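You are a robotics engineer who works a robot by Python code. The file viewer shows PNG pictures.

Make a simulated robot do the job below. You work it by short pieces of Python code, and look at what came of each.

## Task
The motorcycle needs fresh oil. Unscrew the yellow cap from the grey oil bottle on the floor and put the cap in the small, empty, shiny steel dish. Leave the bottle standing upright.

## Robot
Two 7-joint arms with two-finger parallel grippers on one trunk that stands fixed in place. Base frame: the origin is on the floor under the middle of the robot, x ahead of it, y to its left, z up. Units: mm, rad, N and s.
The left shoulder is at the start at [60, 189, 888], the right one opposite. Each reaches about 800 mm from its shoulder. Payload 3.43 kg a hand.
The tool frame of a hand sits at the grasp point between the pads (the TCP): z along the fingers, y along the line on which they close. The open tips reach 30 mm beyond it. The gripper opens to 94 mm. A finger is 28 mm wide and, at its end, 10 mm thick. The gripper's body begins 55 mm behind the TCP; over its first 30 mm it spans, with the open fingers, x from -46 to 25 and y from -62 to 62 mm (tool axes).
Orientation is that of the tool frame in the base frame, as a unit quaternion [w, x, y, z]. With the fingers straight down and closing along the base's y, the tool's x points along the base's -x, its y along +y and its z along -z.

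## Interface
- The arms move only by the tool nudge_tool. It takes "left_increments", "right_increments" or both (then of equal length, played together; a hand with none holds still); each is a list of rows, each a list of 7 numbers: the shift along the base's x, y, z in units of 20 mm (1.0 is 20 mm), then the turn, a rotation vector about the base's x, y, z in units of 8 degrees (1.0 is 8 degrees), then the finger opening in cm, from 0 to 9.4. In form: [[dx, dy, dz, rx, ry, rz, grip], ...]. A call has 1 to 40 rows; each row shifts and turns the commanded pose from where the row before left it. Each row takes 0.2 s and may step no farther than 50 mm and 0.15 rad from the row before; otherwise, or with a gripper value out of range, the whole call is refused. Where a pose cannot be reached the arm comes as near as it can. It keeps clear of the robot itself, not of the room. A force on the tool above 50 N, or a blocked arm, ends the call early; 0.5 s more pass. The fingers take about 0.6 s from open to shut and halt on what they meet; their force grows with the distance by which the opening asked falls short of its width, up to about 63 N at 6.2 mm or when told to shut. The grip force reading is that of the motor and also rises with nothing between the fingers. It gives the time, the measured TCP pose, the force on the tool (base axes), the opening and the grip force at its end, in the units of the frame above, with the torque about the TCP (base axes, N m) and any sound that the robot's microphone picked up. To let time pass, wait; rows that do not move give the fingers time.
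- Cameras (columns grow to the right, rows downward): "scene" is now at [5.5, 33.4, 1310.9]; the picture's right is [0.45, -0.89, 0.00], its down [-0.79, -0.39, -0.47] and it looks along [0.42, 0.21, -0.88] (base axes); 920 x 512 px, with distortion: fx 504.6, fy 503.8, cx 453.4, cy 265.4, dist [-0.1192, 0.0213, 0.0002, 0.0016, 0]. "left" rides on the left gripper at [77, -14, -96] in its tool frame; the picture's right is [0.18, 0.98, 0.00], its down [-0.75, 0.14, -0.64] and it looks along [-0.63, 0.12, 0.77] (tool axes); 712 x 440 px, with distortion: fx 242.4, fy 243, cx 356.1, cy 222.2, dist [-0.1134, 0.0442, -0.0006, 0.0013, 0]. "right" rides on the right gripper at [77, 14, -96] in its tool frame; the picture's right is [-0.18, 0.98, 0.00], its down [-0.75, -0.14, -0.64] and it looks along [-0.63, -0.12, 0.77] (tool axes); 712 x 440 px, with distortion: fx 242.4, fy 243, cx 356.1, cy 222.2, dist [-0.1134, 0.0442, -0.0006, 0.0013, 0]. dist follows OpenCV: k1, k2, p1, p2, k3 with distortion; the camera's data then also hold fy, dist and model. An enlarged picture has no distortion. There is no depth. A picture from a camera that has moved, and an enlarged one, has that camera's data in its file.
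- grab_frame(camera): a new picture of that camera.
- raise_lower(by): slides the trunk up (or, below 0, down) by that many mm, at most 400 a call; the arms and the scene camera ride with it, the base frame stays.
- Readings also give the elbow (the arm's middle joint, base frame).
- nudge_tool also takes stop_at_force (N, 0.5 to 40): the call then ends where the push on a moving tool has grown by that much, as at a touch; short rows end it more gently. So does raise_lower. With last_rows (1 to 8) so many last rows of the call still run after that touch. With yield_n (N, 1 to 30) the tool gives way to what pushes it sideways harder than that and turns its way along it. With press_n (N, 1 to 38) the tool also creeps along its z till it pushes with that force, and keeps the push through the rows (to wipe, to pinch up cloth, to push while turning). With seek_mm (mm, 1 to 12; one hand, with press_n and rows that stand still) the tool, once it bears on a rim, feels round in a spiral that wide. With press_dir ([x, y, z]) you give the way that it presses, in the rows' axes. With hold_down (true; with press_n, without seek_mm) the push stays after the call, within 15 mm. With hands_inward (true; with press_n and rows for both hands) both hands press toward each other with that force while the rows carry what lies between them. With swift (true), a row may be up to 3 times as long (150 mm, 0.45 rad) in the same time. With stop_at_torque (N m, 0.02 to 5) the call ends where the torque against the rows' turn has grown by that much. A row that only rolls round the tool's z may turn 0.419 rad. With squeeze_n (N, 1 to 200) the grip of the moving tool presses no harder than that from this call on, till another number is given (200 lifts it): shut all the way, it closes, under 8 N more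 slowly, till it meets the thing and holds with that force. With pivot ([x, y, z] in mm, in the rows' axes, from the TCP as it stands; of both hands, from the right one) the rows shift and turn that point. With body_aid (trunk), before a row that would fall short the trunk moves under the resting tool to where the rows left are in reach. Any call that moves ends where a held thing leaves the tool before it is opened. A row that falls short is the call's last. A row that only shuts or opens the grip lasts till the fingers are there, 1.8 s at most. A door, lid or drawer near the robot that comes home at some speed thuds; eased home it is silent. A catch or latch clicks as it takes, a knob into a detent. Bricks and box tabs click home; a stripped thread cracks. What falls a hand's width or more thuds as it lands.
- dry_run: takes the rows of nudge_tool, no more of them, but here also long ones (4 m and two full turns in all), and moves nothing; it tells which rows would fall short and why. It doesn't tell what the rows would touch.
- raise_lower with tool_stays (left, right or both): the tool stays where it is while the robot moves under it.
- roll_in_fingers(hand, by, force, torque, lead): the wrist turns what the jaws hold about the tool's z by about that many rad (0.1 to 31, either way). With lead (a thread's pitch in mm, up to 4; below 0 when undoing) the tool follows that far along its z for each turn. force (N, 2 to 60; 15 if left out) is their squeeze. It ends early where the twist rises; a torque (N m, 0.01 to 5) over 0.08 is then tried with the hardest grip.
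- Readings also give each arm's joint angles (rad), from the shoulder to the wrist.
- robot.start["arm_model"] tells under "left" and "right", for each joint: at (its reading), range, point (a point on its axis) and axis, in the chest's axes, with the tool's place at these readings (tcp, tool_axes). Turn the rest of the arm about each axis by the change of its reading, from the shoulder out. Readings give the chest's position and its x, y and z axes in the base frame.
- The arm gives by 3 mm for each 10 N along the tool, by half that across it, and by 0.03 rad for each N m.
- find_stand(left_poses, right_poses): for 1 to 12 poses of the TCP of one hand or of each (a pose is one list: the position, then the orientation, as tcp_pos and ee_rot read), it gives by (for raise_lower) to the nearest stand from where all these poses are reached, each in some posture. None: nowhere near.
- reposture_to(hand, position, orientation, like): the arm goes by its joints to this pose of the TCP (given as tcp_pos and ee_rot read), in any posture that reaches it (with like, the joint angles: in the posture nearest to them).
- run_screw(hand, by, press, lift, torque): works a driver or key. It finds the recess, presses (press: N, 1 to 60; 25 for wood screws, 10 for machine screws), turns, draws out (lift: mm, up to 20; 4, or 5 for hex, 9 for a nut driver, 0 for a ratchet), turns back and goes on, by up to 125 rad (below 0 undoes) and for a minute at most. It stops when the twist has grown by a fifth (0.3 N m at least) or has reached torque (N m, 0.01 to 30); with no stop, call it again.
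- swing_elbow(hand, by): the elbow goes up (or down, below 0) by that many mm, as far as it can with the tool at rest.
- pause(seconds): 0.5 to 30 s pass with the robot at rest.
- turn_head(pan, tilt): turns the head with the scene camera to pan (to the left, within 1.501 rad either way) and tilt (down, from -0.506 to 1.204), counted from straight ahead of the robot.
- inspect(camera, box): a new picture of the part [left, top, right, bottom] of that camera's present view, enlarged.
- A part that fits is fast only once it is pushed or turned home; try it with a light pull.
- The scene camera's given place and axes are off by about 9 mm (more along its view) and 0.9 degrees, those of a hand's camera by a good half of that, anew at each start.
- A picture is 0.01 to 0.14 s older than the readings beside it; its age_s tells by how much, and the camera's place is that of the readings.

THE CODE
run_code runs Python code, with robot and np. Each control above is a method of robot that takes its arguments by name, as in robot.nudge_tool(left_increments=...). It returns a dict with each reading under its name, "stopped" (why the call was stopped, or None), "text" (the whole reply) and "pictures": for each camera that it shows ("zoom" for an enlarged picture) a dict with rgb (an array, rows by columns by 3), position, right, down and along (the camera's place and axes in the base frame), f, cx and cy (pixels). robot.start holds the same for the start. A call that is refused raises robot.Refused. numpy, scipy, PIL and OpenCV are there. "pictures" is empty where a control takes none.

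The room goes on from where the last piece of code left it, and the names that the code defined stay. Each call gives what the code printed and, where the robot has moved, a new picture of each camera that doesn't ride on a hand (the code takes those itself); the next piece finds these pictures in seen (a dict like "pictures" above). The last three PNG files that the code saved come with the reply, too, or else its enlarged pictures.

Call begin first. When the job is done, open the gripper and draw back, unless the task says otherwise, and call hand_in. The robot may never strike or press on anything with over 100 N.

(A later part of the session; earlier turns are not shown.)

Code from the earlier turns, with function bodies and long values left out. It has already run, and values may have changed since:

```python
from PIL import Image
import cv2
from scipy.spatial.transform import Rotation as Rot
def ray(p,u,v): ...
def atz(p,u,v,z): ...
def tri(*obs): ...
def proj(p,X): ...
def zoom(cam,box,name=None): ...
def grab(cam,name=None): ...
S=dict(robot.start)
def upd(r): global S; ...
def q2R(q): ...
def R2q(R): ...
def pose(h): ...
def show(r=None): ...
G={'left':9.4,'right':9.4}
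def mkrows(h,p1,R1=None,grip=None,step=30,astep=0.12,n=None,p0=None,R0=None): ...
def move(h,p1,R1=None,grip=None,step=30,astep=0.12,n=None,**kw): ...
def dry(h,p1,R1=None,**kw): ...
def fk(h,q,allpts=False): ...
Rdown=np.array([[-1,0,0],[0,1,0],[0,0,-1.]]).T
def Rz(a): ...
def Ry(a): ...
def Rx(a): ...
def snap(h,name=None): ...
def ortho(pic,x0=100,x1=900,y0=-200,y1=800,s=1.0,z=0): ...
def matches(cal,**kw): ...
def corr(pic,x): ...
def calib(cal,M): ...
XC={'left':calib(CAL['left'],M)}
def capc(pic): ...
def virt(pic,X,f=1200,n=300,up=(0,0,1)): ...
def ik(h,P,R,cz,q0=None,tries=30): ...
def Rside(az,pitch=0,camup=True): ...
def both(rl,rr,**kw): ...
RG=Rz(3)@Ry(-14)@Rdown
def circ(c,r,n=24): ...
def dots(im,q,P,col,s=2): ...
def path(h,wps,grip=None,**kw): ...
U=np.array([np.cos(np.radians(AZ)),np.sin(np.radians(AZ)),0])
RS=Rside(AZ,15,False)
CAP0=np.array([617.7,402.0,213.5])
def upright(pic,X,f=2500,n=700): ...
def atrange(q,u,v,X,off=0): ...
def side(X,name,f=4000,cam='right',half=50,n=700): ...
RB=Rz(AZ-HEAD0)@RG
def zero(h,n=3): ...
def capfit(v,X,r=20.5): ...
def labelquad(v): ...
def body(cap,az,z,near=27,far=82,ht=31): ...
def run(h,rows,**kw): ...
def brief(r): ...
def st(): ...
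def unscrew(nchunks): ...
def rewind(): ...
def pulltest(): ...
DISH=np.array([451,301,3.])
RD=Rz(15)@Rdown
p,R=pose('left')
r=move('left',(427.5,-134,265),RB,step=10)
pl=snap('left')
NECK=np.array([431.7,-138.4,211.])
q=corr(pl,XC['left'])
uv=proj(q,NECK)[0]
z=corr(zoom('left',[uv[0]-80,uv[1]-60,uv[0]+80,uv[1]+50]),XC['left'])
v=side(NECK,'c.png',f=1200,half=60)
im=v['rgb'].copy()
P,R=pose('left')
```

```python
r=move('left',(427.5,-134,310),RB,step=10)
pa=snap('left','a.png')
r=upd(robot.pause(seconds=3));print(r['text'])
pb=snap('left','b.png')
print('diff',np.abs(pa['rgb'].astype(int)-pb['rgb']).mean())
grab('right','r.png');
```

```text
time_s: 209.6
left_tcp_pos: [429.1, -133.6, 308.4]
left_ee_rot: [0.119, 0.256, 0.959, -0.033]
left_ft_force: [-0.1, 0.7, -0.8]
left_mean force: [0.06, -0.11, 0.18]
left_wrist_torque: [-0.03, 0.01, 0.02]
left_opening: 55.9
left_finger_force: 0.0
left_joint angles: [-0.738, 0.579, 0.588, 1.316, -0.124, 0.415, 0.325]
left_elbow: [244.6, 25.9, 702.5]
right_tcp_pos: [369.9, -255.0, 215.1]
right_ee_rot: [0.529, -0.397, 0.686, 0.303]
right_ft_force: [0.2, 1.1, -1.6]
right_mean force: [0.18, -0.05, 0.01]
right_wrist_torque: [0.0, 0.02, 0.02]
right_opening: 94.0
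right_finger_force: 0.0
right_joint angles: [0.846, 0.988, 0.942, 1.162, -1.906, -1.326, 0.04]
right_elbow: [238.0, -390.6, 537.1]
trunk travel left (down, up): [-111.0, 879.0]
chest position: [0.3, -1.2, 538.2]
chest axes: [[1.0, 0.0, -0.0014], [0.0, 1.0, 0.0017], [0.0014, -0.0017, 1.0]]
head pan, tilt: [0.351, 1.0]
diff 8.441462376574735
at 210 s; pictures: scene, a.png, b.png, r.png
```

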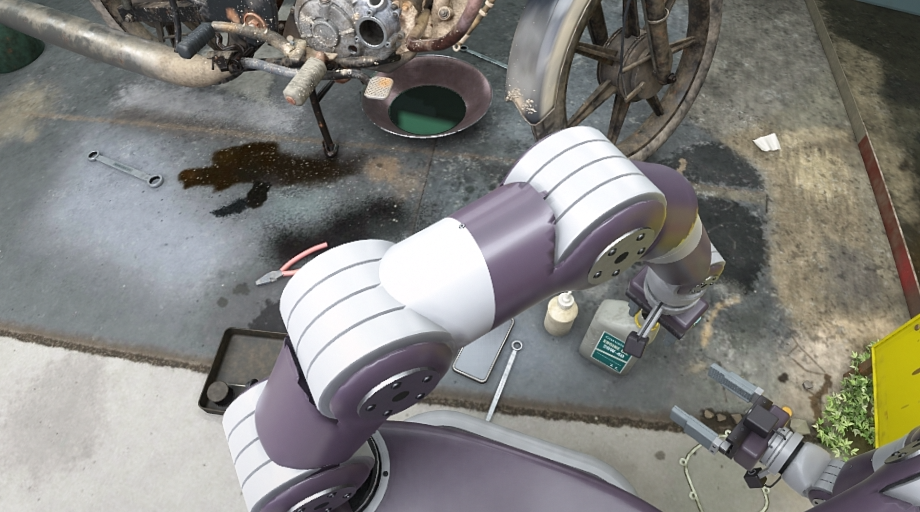

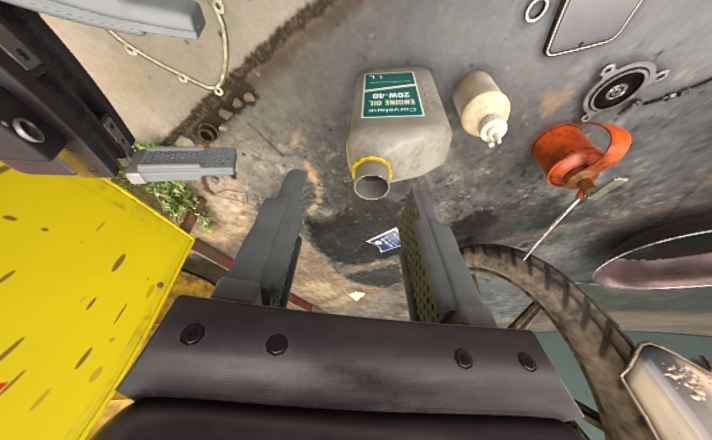

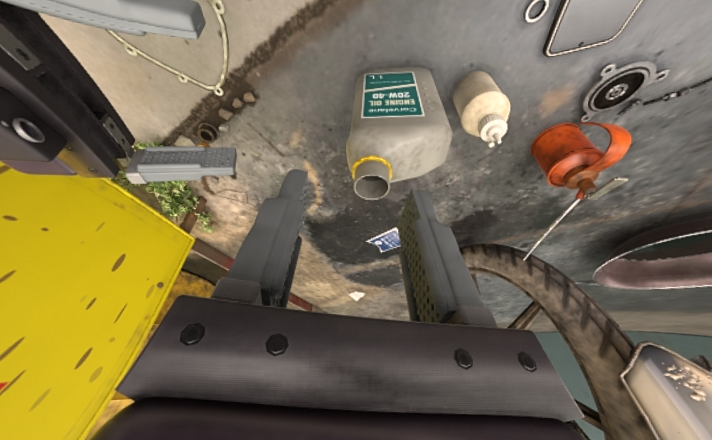

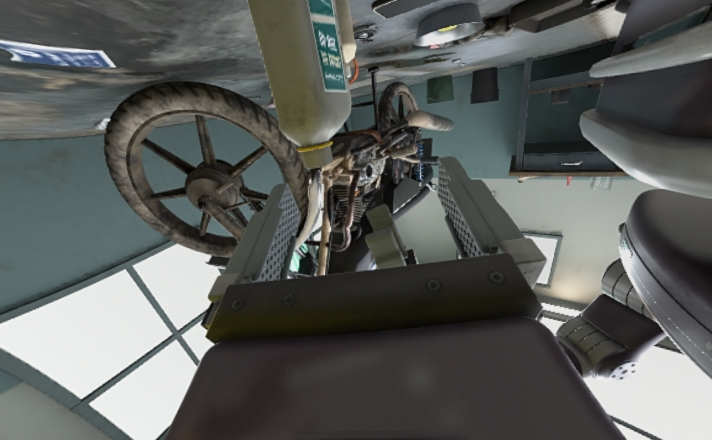

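```python
views=[]
N0=atz(corr(pb,XC['left']),372,187,211);print(N0)
for P,R in [((470,-130,300),Rz(-15)@Ry(-14)@Rdown),((470,-170,300),Rz(5)@Ry(-10)@Rdown),((460,-90,300),Rz(-45)@Ry(-8)@Rdown)]:
    r=move('left',P,R,step=15);pic=snap('left');q=corr(pic,XC['left']);uv=proj(q,N0+[0,10,-70])[0]
    z=corr(zoom('left',[uv[0]-130,max(0,uv[1]-90),uv[0]+130,uv[1]+80]),XC['left']);views.append(z)
V=[virt(z,N0+[0,15,-60],f=750,n=500) for z in views]
Image.fromarray(np.hstack([v['rgb'] for v in V])).save('a.png')
Q=[labelquad(v) for v in V]
LQ=[tri(*[(v,*q[k]) for v,q in zip(V,Q) if len(q)==4]) for k in range(4)];print(LQ)
```

```text
[ 495.483 -147.253  211.   ]
[(array([481.9, -87.8, 132.9]), [0.2, 1.1, 1.1]), (array([ 448.2, -133.8,  171.6]), [9.0, 7.1, 6.9]), (array([512.8, -97.2, -47.9]), [18.0, 22.8, 11.0]), (array([ 466.3, -146. ,   27. ]), [0.8, 1.9, 1.4])]
at 216 s; pictures: scene, a.png
```

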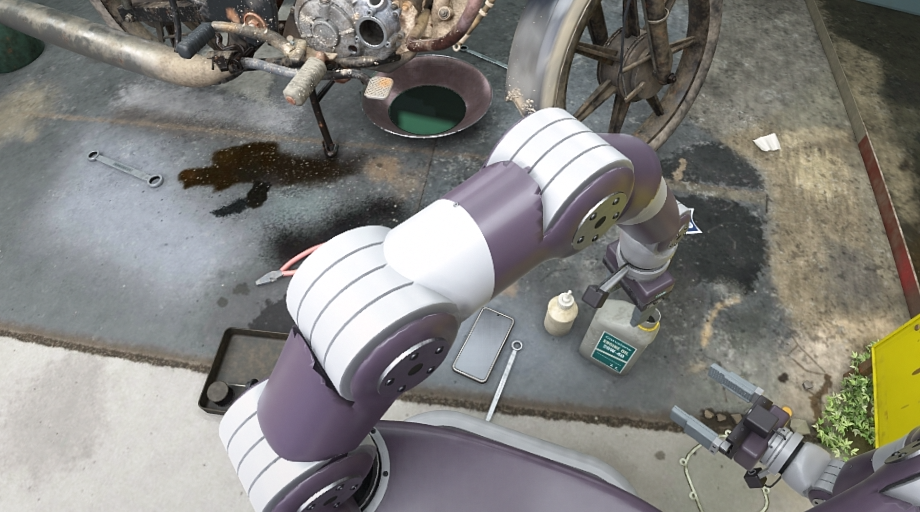

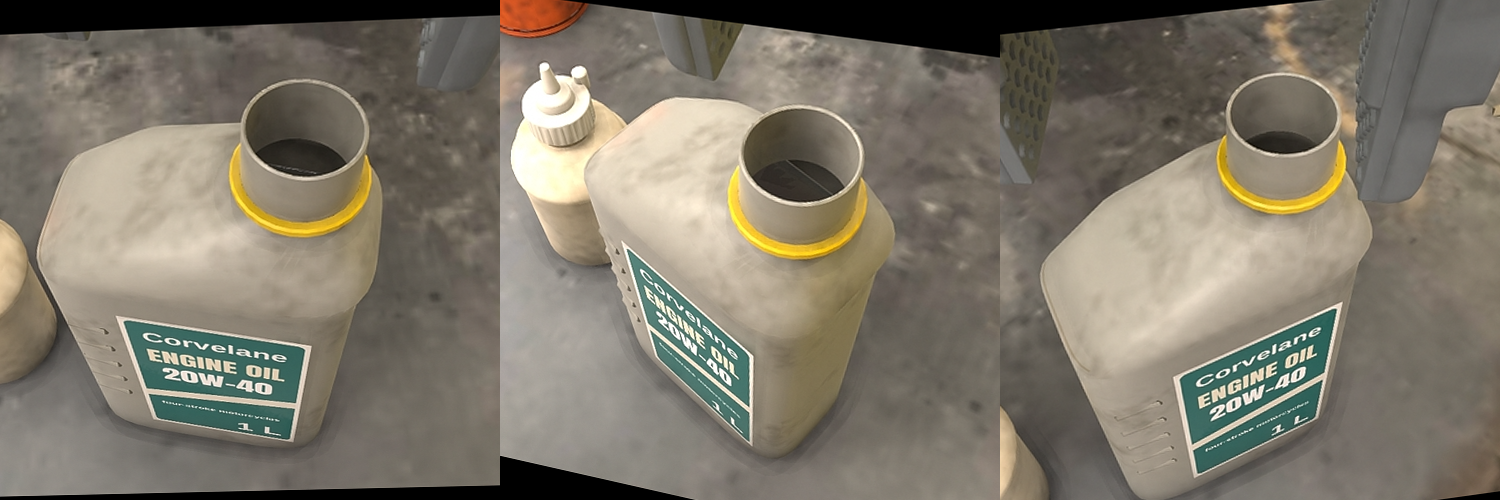

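```python
NK,e=tri((V[0],305,129),(V[1],302,155),(V[2],283,114));print(NK,e)
TL,e=tri((V[0],117,317),(V[1],122,241),(V[2],174,377));print(TL,e)
TR,e=tri((V[0],311,345),(V[1],253,354),(V[2],342,302));print(TR,e)
HD=np.degrees(np.arctan2((TL-TR)[1],(TL-TR)[0]));print(HD)
print('dia',129/750*np.linalg.norm(V[0]['position']-NK))
print('ring front',atrange(V[0],302,222,NK,-17.5),atrange(V[0],303,180,NK,-17.5))
```

```text
[ 497.8 -146.8  209.2] [0.5, 1.2, 1.4]
[482.4 -85.5 136.8] [0.4, 1.5, 1.3]
[ 465.4 -148.8  137.4] [0.6, 1.6, 1.6]
74.96722430044804
dia 35.00749849686486
ring front [ 480.247 -145.186  190.846] [ 480.447 -144.257  210.83 ]
at 216 s; pictures: none, as the robot has not moved
```

```python
NK=np.array([497.5,-146.8,210.]);HD=75.0
RN=Rz(HD-90)@Ry(-14)@Rdown
fw=Rz(HD-90)@np.array([1.,0,0])
PN=np.r_[NK[:2],194.5]+fw*2.0-RN[:,2]*30;print(PN)
r=move('left',PN+[0,0,40],RN,step=15)
pl=snap('left');q=corr(pl,XC['left']);uv=proj(q,NK)[0]
z=corr(zoom('left',[uv[0]-90,uv[1]-60,uv[0]+90,uv[1]+60]),XC['left'])
im=z['rgb'].copy();dots(im,z,circ(NK,17.5),(255,0,0),1);Image.fromarray(im).save('b.png');show()
```

```text
[ 492.421 -145.439  223.609]
t 217.7 stopped None chest [0.5, -1.3, 538.2]
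left [ 490.9 -146.8  262.7] z [ 0.231 -0.059 -0.971] y [0.259 0.966 0.003] F [-0.2, 0.0, -0.2] T [0.01, 0.02, -0.04] open 55.9 gf 0.1 q [-0.698, 0.909, 0.471, 0.99, -0.192, 0.559, 0.586] elb [279.5, 5.3, 631.7]
right [ 369.9 -255.1  215.1] z [ 0.485  0.836 -0.257] y [-0.865  0.501 -0.004] F [0.2, 0.1, 0.0] T [-0.01, 0.02, -0.03] open 94.0 gf 0.1 q [0.848, 0.988, 0.942, 1.164, -1.906, -1.326, 0.04] elb [238.0, -390.6, 537.1]
at 218 s; pictures: scene, b.png
```

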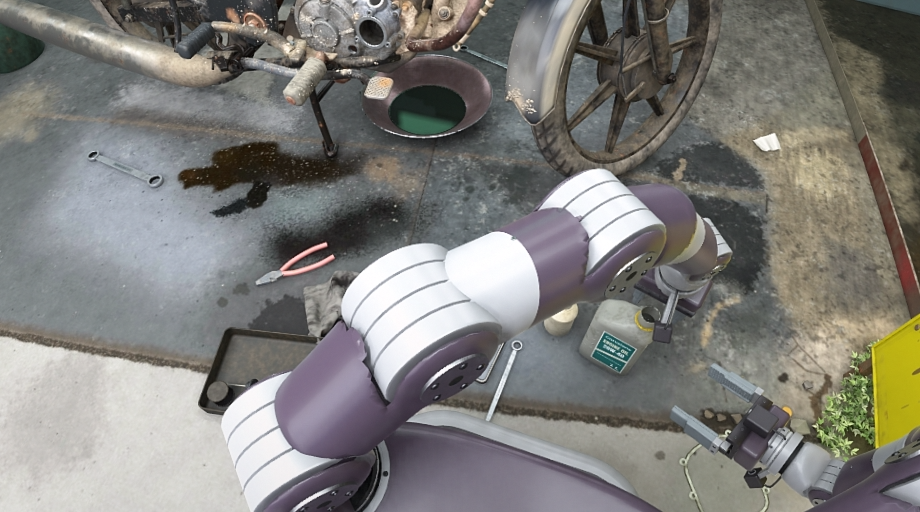

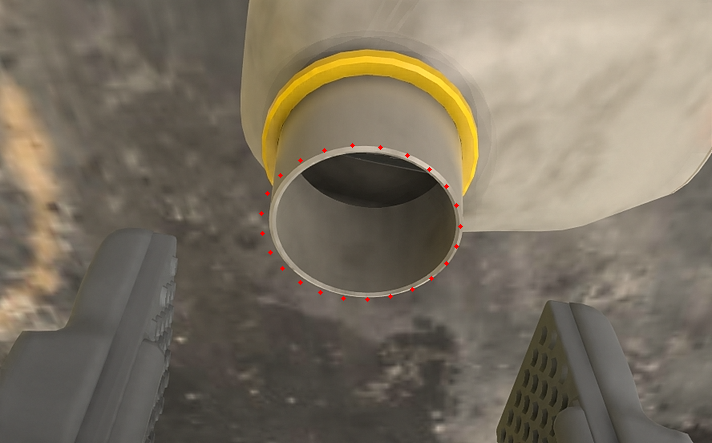

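```python
PN=PN+[0.2,0.6,0]
r=move('left',PN,RN,step=5,stop_at_force=4);r=run('left',[[0,0,0,0,0,0,4.4]]);st()
side(NK-[0,0,8],'a.png',f=1500,half=55);grab('left','l.png');
```

```text
L [ 493.8 -146.3  224.5] yaw -14.9 F [0.3, -0.9, -0.6] T [-0.01, -0.01, 0.01] 44.0 | R [ 369.9 -255.   215.1] az 59.9 F [-0.3, -0.3, 0.5] T [-0.01, 0.03, -0.02] 94.0
at 221 s; pictures: scene, a.png, l.png
```

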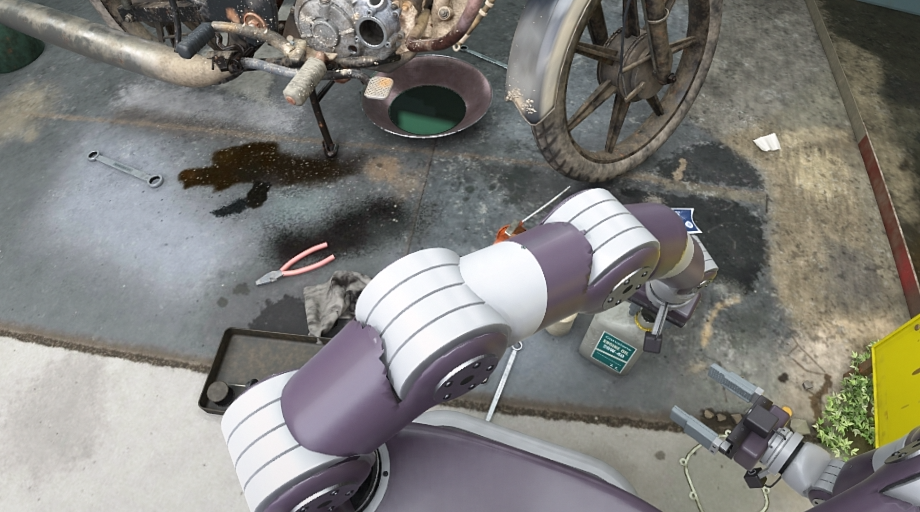

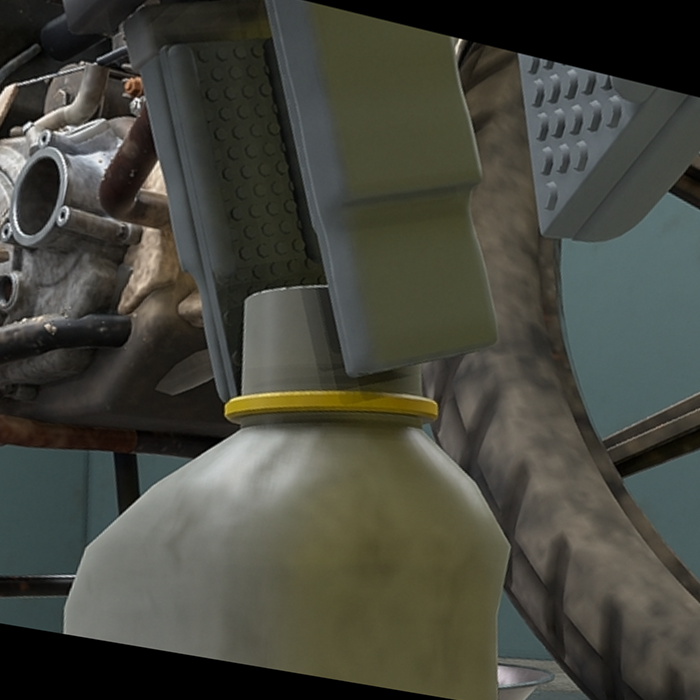

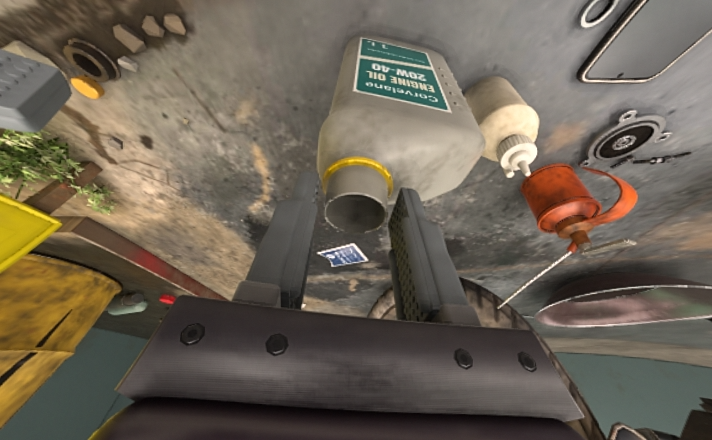

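```python
r=run('left',[[-0.8/20,0.6/20,-1.3/20,0,0,0,4.0]])
r=run('left',[[0,0,0,0,0,0,0]],squeeze_n=55);r=upd(robot.pause(seconds=0.7));st();print(S['left_finger_force'])
Pn0,Rn0=pose('left');n0=grab('left')
r=run('left',[[0,0,2/20,0,0,0,0]]*7);r=upd(robot.pause(seconds=0.7));st();n1=grab('left')
r=upd(robot.pause(seconds=4));st();n2=grab('left')
def lab(pic):
    hsv=cv2.cvtColor(pic['rgb'],cv2.COLOR_RGB2HSV)
    m=((hsv[...,0]>70)&(hsv[...,0]<100)&(hsv[...,1]>70));m[150:]=0;m[:,:320]=0;m[:,480:]=0
    y=((hsv[...,0]>15)&(hsv[...,0]<36)&(hsv[...,1]>150));y[:140]=0;y[220:]=0;y[:,:315]=0;y[:,400:]=0
    return np.argwhere(m).mean(0),np.argwhere(y).mean(0)
for n in(n0,n1,n2):print(lab(n))
side(NK-[0,0,80],'a.png',f=700,half=110);Image.fromarray(n2['rgb']).save('l.png')
```

```text
L [ 493.5 -144.9  224.5] yaw -15.0 F [0.8, -2.8, 0.5] T [-0.04, -0.11, -0.04] 34.1 | R [ 369.9 -255.   215.1] az 59.9 F [0.2, -0.7, -0.1] T [-0.02, 0.0, -0.01] 94.0
50.3
L [ 492.6 -144.6  238.2] yaw -15.0 F [0.6, -0.5, -8.3] T [-0.25, 0.09, -0.03] 34.1 | R [ 370.  -255.1  214.9] az 59.8 F [0.0, 0.3, 1.2] T [0.03, -0.02, 0.0] 94.0
L [ 492.6 -144.6  238.1] yaw -15.0 F [0.9, -0.5, -8.6] T [-0.23, 0.09, -0.01] 34.1 | R [ 370.  -255.1  214.9] az 59.8 F [-0.2, 0.9, 0.6] T [-0.02, -0.02, -0.03] 94.0
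(array([ 73.737, 397.722]), array([168.782, 360.282]))
(array([ 73.896, 397.757]), array([168.784, 360.523]))
(array([ 73.794, 397.745]), array([168.763, 360.599]))
at 229 s; pictures: scene, a.png, l.png
```

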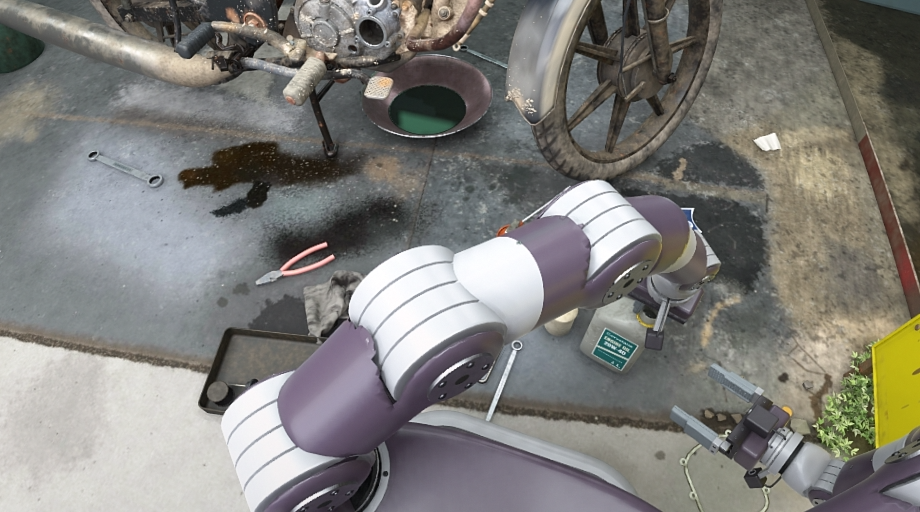

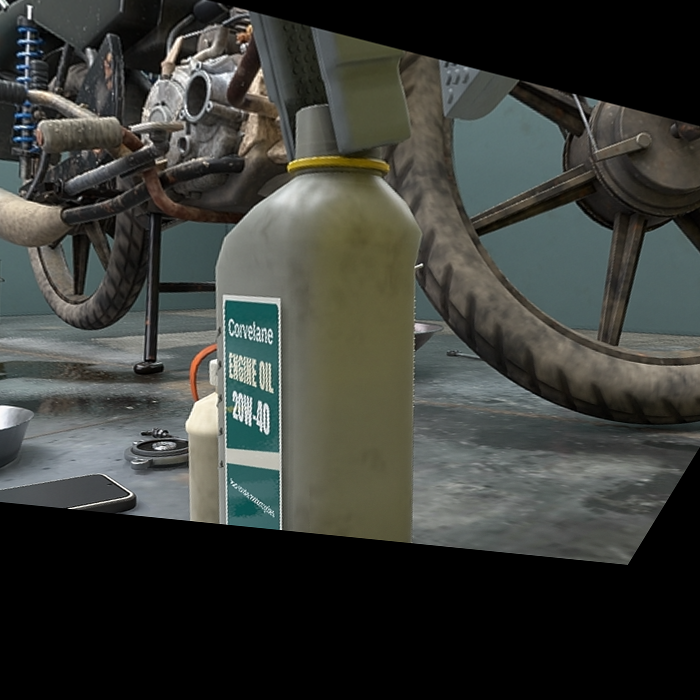

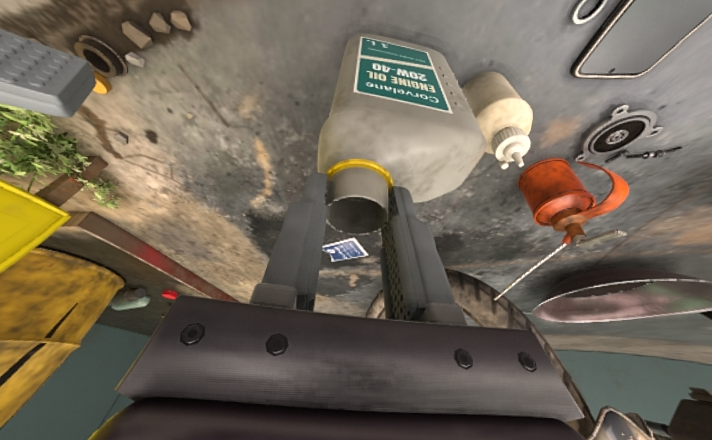

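```python
def ease(h,P,R,vmax=12,**kw):
    p0,R0=pose(h);d=np.array(P,float)-p0;w=Rot.from_matrix(R@R0.T).as_rotvec()
    n=int(min(40,max(4,np.ceil(np.linalg.norm(d)/vmax*1.5))))
    s=np.diff((1-np.cos(np.linspace(0,np.pi,n+1)))/2)
    return run(h,[list(map(float,np.r_[d*k/20,np.degrees(w)*k/8,G[h]])) for k in s],**kw)
for P,R in [((440,-140,375),RN),((435,130,380),Rz(-8)@Ry(-14)@Rdown),((530,350,375),RG)]:
    r=ease('left',P,R);st();print(lab(grab('left')))
    if r['stopped'] or S['left_ft_force'][2]>-5:break
grab('left','l.png');
```

```text
L [ 439.6 -138.6  372.2] yaw -15.1 F [-0.8, 0.0, -8.1] T [-0.22, 0.1, -0.05] 34.1 | R [ 370.  -255.   214.9] az 59.8 F [0.1, 0.5, 1.3] T [0.02, 0.04, -0.02] 94.0
(array([ 69.906, 406.633]), array([168.836, 360.139]))
L [436.  128.6 382. ] yaw -8.0 F [0.1, 0.4, -8.8] T [-0.22, 0.06, 0.04] 34.1 | R [ 369.9 -255.   215. ] az 59.8 F [1.0, 0.1, -0.2] T [0.01, 0.02, -0.01] 94.0
(array([ 73.386, 398.328]), array([168.695, 360.288]))
L [529.6 350.1 375.9] yaw 3.1 F [0.0, 0.8, -8.3] T [-0.3, -0.01, -0.01] 34.0 | R [ 370.  -254.8  215.2] az 60.0 F [0.8, 0.3, -0.1] T [-0.02, -0.02, -0.01] 94.0
(array([ 74.656, 396.858]), array([168.563, 359.881]))
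at 247 s; pictures: scene, l.png
```

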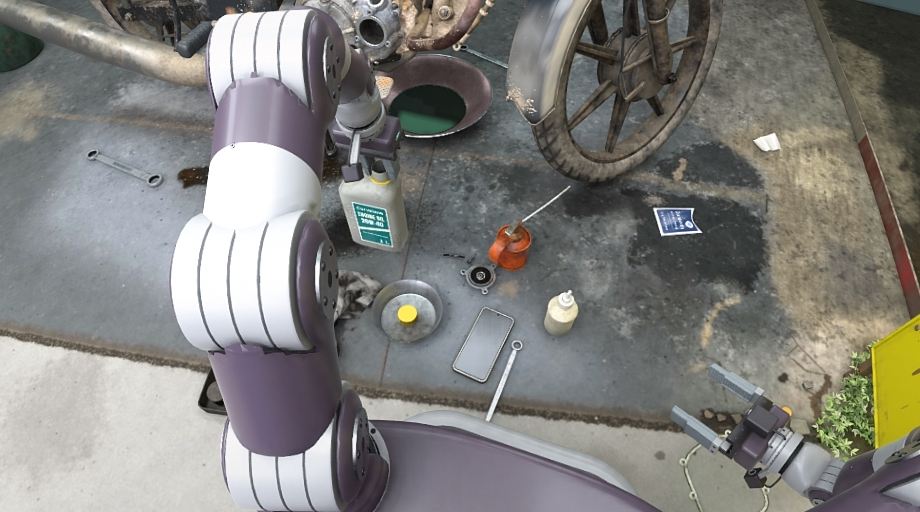

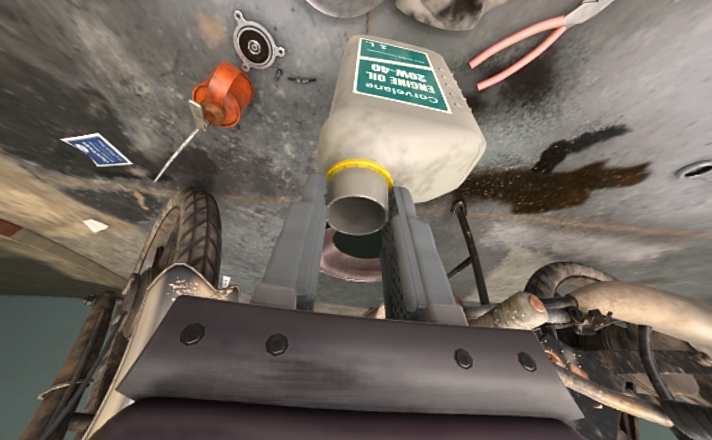

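```python
r=ease('left',(606,400,300),RG);st()
r=ease('left',(611,402,238),RG);st()
r=move('left',(611,402,218),RG,step=1.2,stop_at_force=6);r=run('left',zero('left'));st()
for i in range(6):
    if S['left_ft_force'][2]>-2.0:break
    r=run('left',[[0,0,-0.8/20,0,0,0,0]]+zero('left'));st()
side(CAP0+[0,0,-100],'a.png',f=1800,half=60);
```

```text
L [607.2 399.5 298.1] yaw 3.3 F [0.1, -0.1, -7.8] T [-0.23, -0.02, -0.04] 34.0 | R [ 370.  -254.7  215.3] az 60.0 F [-0.2, 0.2, -0.5] T [0.0, 0.03, 0.0] 94.0
L [610.  402.  238.4] yaw 2.7 F [0.4, 0.5, -8.4] T [-0.24, 0.01, -0.02] 34.0 | R [ 370.  -254.7  215.3] az 60.0 F [0.2, 1.1, -0.2] T [0.02, 0.01, 0.0] 94.0
>> ["stopped in row 18 (left hand): the force on the tool changed by as much as was asked; the commanded pose now lies on the row's line, as far along as the tool got"]
L [610.6 404.  222.7] yaw 3.0 F [0.5, 1.3, -5.0] T [-0.08, -0.09, 0.0] 34.0 | R [ 369.9 -254.8  215.3] az 60.1 F [-0.1, 1.1, 0.2] T [-0.02, -0.03, -0.02] 94.0
L [610.6 404.  222.7] yaw 3.0 F [1.2, 0.9, -5.5] T [-0.11, -0.09, 0.0] 34.0 | R [ 369.9 -254.8  215.3] az 60.1 F [0.4, 0.3, 0.1] T [0.0, 0.02, -0.01] 94.0
L [610.7 404.2 222.7] yaw 3.0 F [0.7, 0.3, -3.8] T [-0.12, -0.02, -0.05] 34.0 | R [ 370.  -254.7  215.2] az 60.1 F [-0.5, -0.7, 0.3] T [0.01, 0.01, -0.02] 94.0
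L [610.2 404.3 222.8] yaw 3.0 F [2.2, -1.6, -0.3] T [-0.18, -0.06, -0.04] 34.0 | R [ 369.9 -254.9  215.2] az 60.1 F [-0.1, -0.3, 0.0] T [-0.01, 0.01, 0.01] 94.0
at 260 s; pictures: scene, a.png
```

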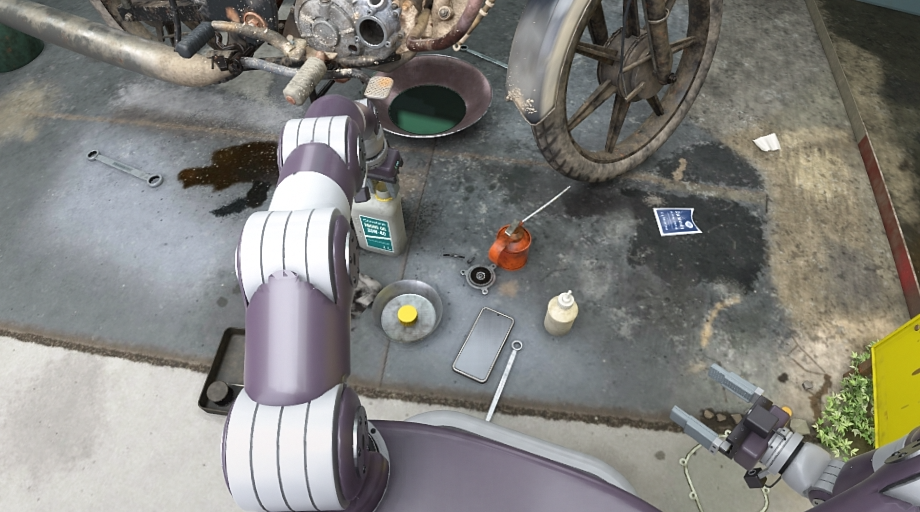

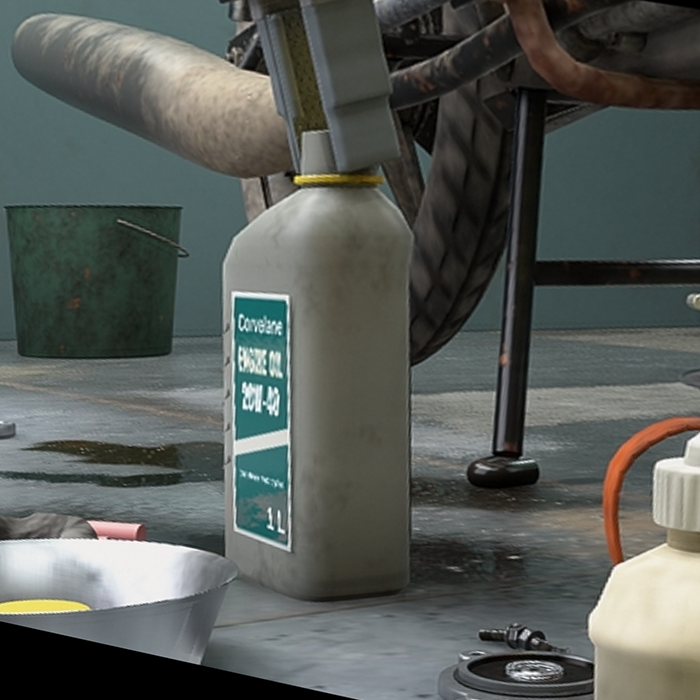

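```python
r=run('left',[[0,0,0,0,0,0,4.0]]);r=run('left',[[0,0,0,0,0,0,6.0]]);st()
p,R=pose('left')
r=move('left',p+[-4,0,60],RG,step=8)
r=move('left',(480,390,390),RG,grip=9.4,step=25)
r=move('left',(330,470,400),Rz(20)@Rdown,step=25)
r=upd(robot.pause(seconds=5));brief(r);show()
pl=snap('left','l.png')
zoom('scene',[320,160,620,400],'z.png')
v=side(CAP0+[0,0,-100],'a.png',f=1800,half=60)
print('neck',atz(corr(pl,XC['left']),*proj(corr(pl,XC['left']),[617.7,402,210])[0],210))
```

```text
L [610.6 403.2 224.2] yaw 2.9 F [0.4, 0.2, -0.5] T [0.03, 0.02, 0.0] 60.0 | R [ 370.  -254.8  215.2] az 60.1 F [0.6, -0.1, 0.6] T [0.03, -0.01, -0.05] 94.0
t 272.4 stopped None chest [0.6, 0.1, 537.3]
left [328.2 472.6 401.5] z [ 0.    -0.002 -1.   ] y [-0.343  0.939 -0.002] F [-0.5, -0.1, -0.1] T [0.03, 0.0, 0.02] open 94.0 gf 0.2 q [0.815, 0.257, 0.543, 1.581, 0.002, 0.761, -0.466] elb [185.0, 320.4, 776.4]
right [ 369.9 -254.8  215.3] z [ 0.482  0.837 -0.258] y [-0.867  0.498 -0.003] F [0.0, 0.8, -1.0] T [0.01, 0.0, 0.0] open 94.0 gf 0.1 q [0.846, 0.991, 0.942, 1.162, -1.906, -1.326, 0.042] elb [237.5, -391.4, 538.3]
neck [617.68  402.067 210.   ]
at 273 s; pictures: scene, l.png, z.png, a.png
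```

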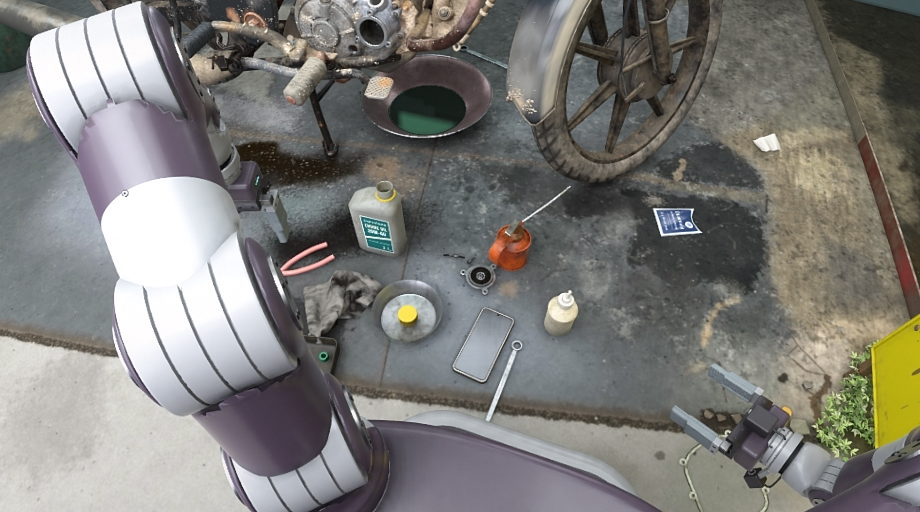

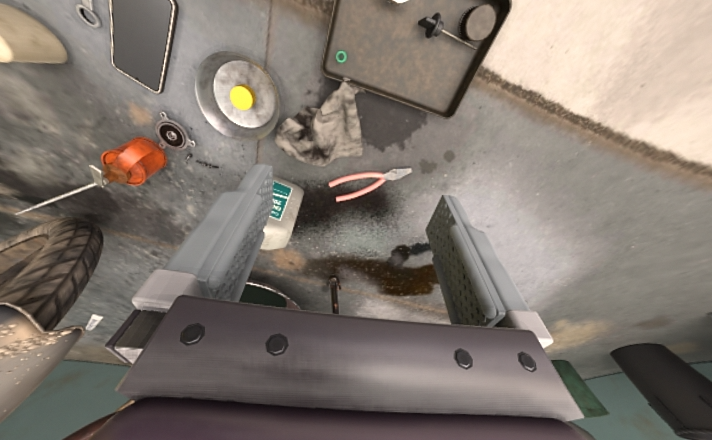

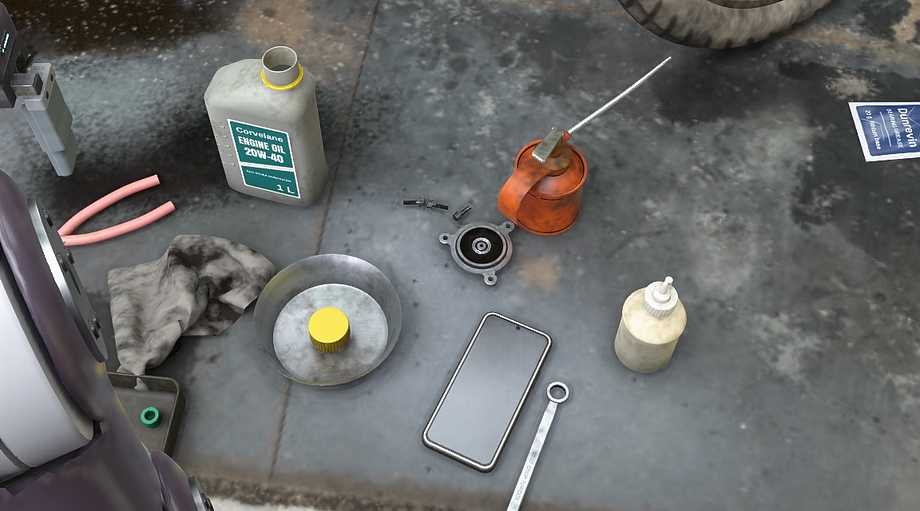

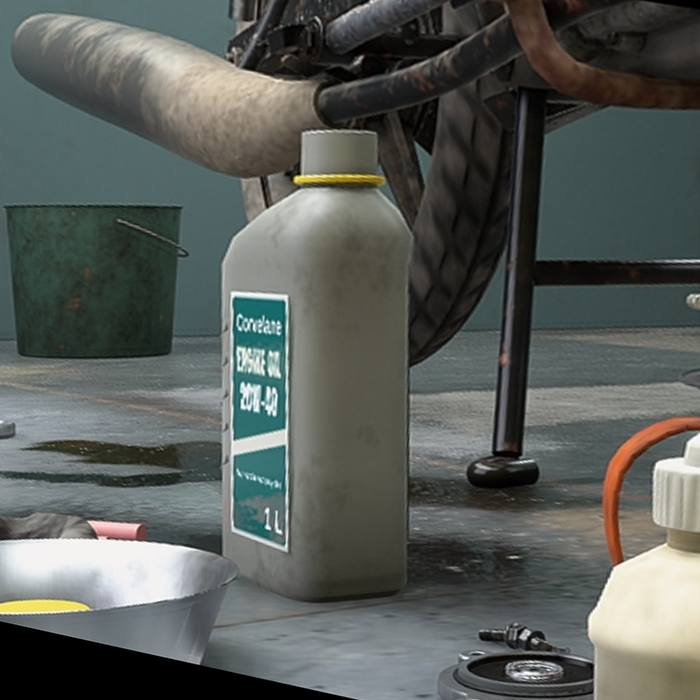

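Request:
hand_in()

```text
Handed in.
```

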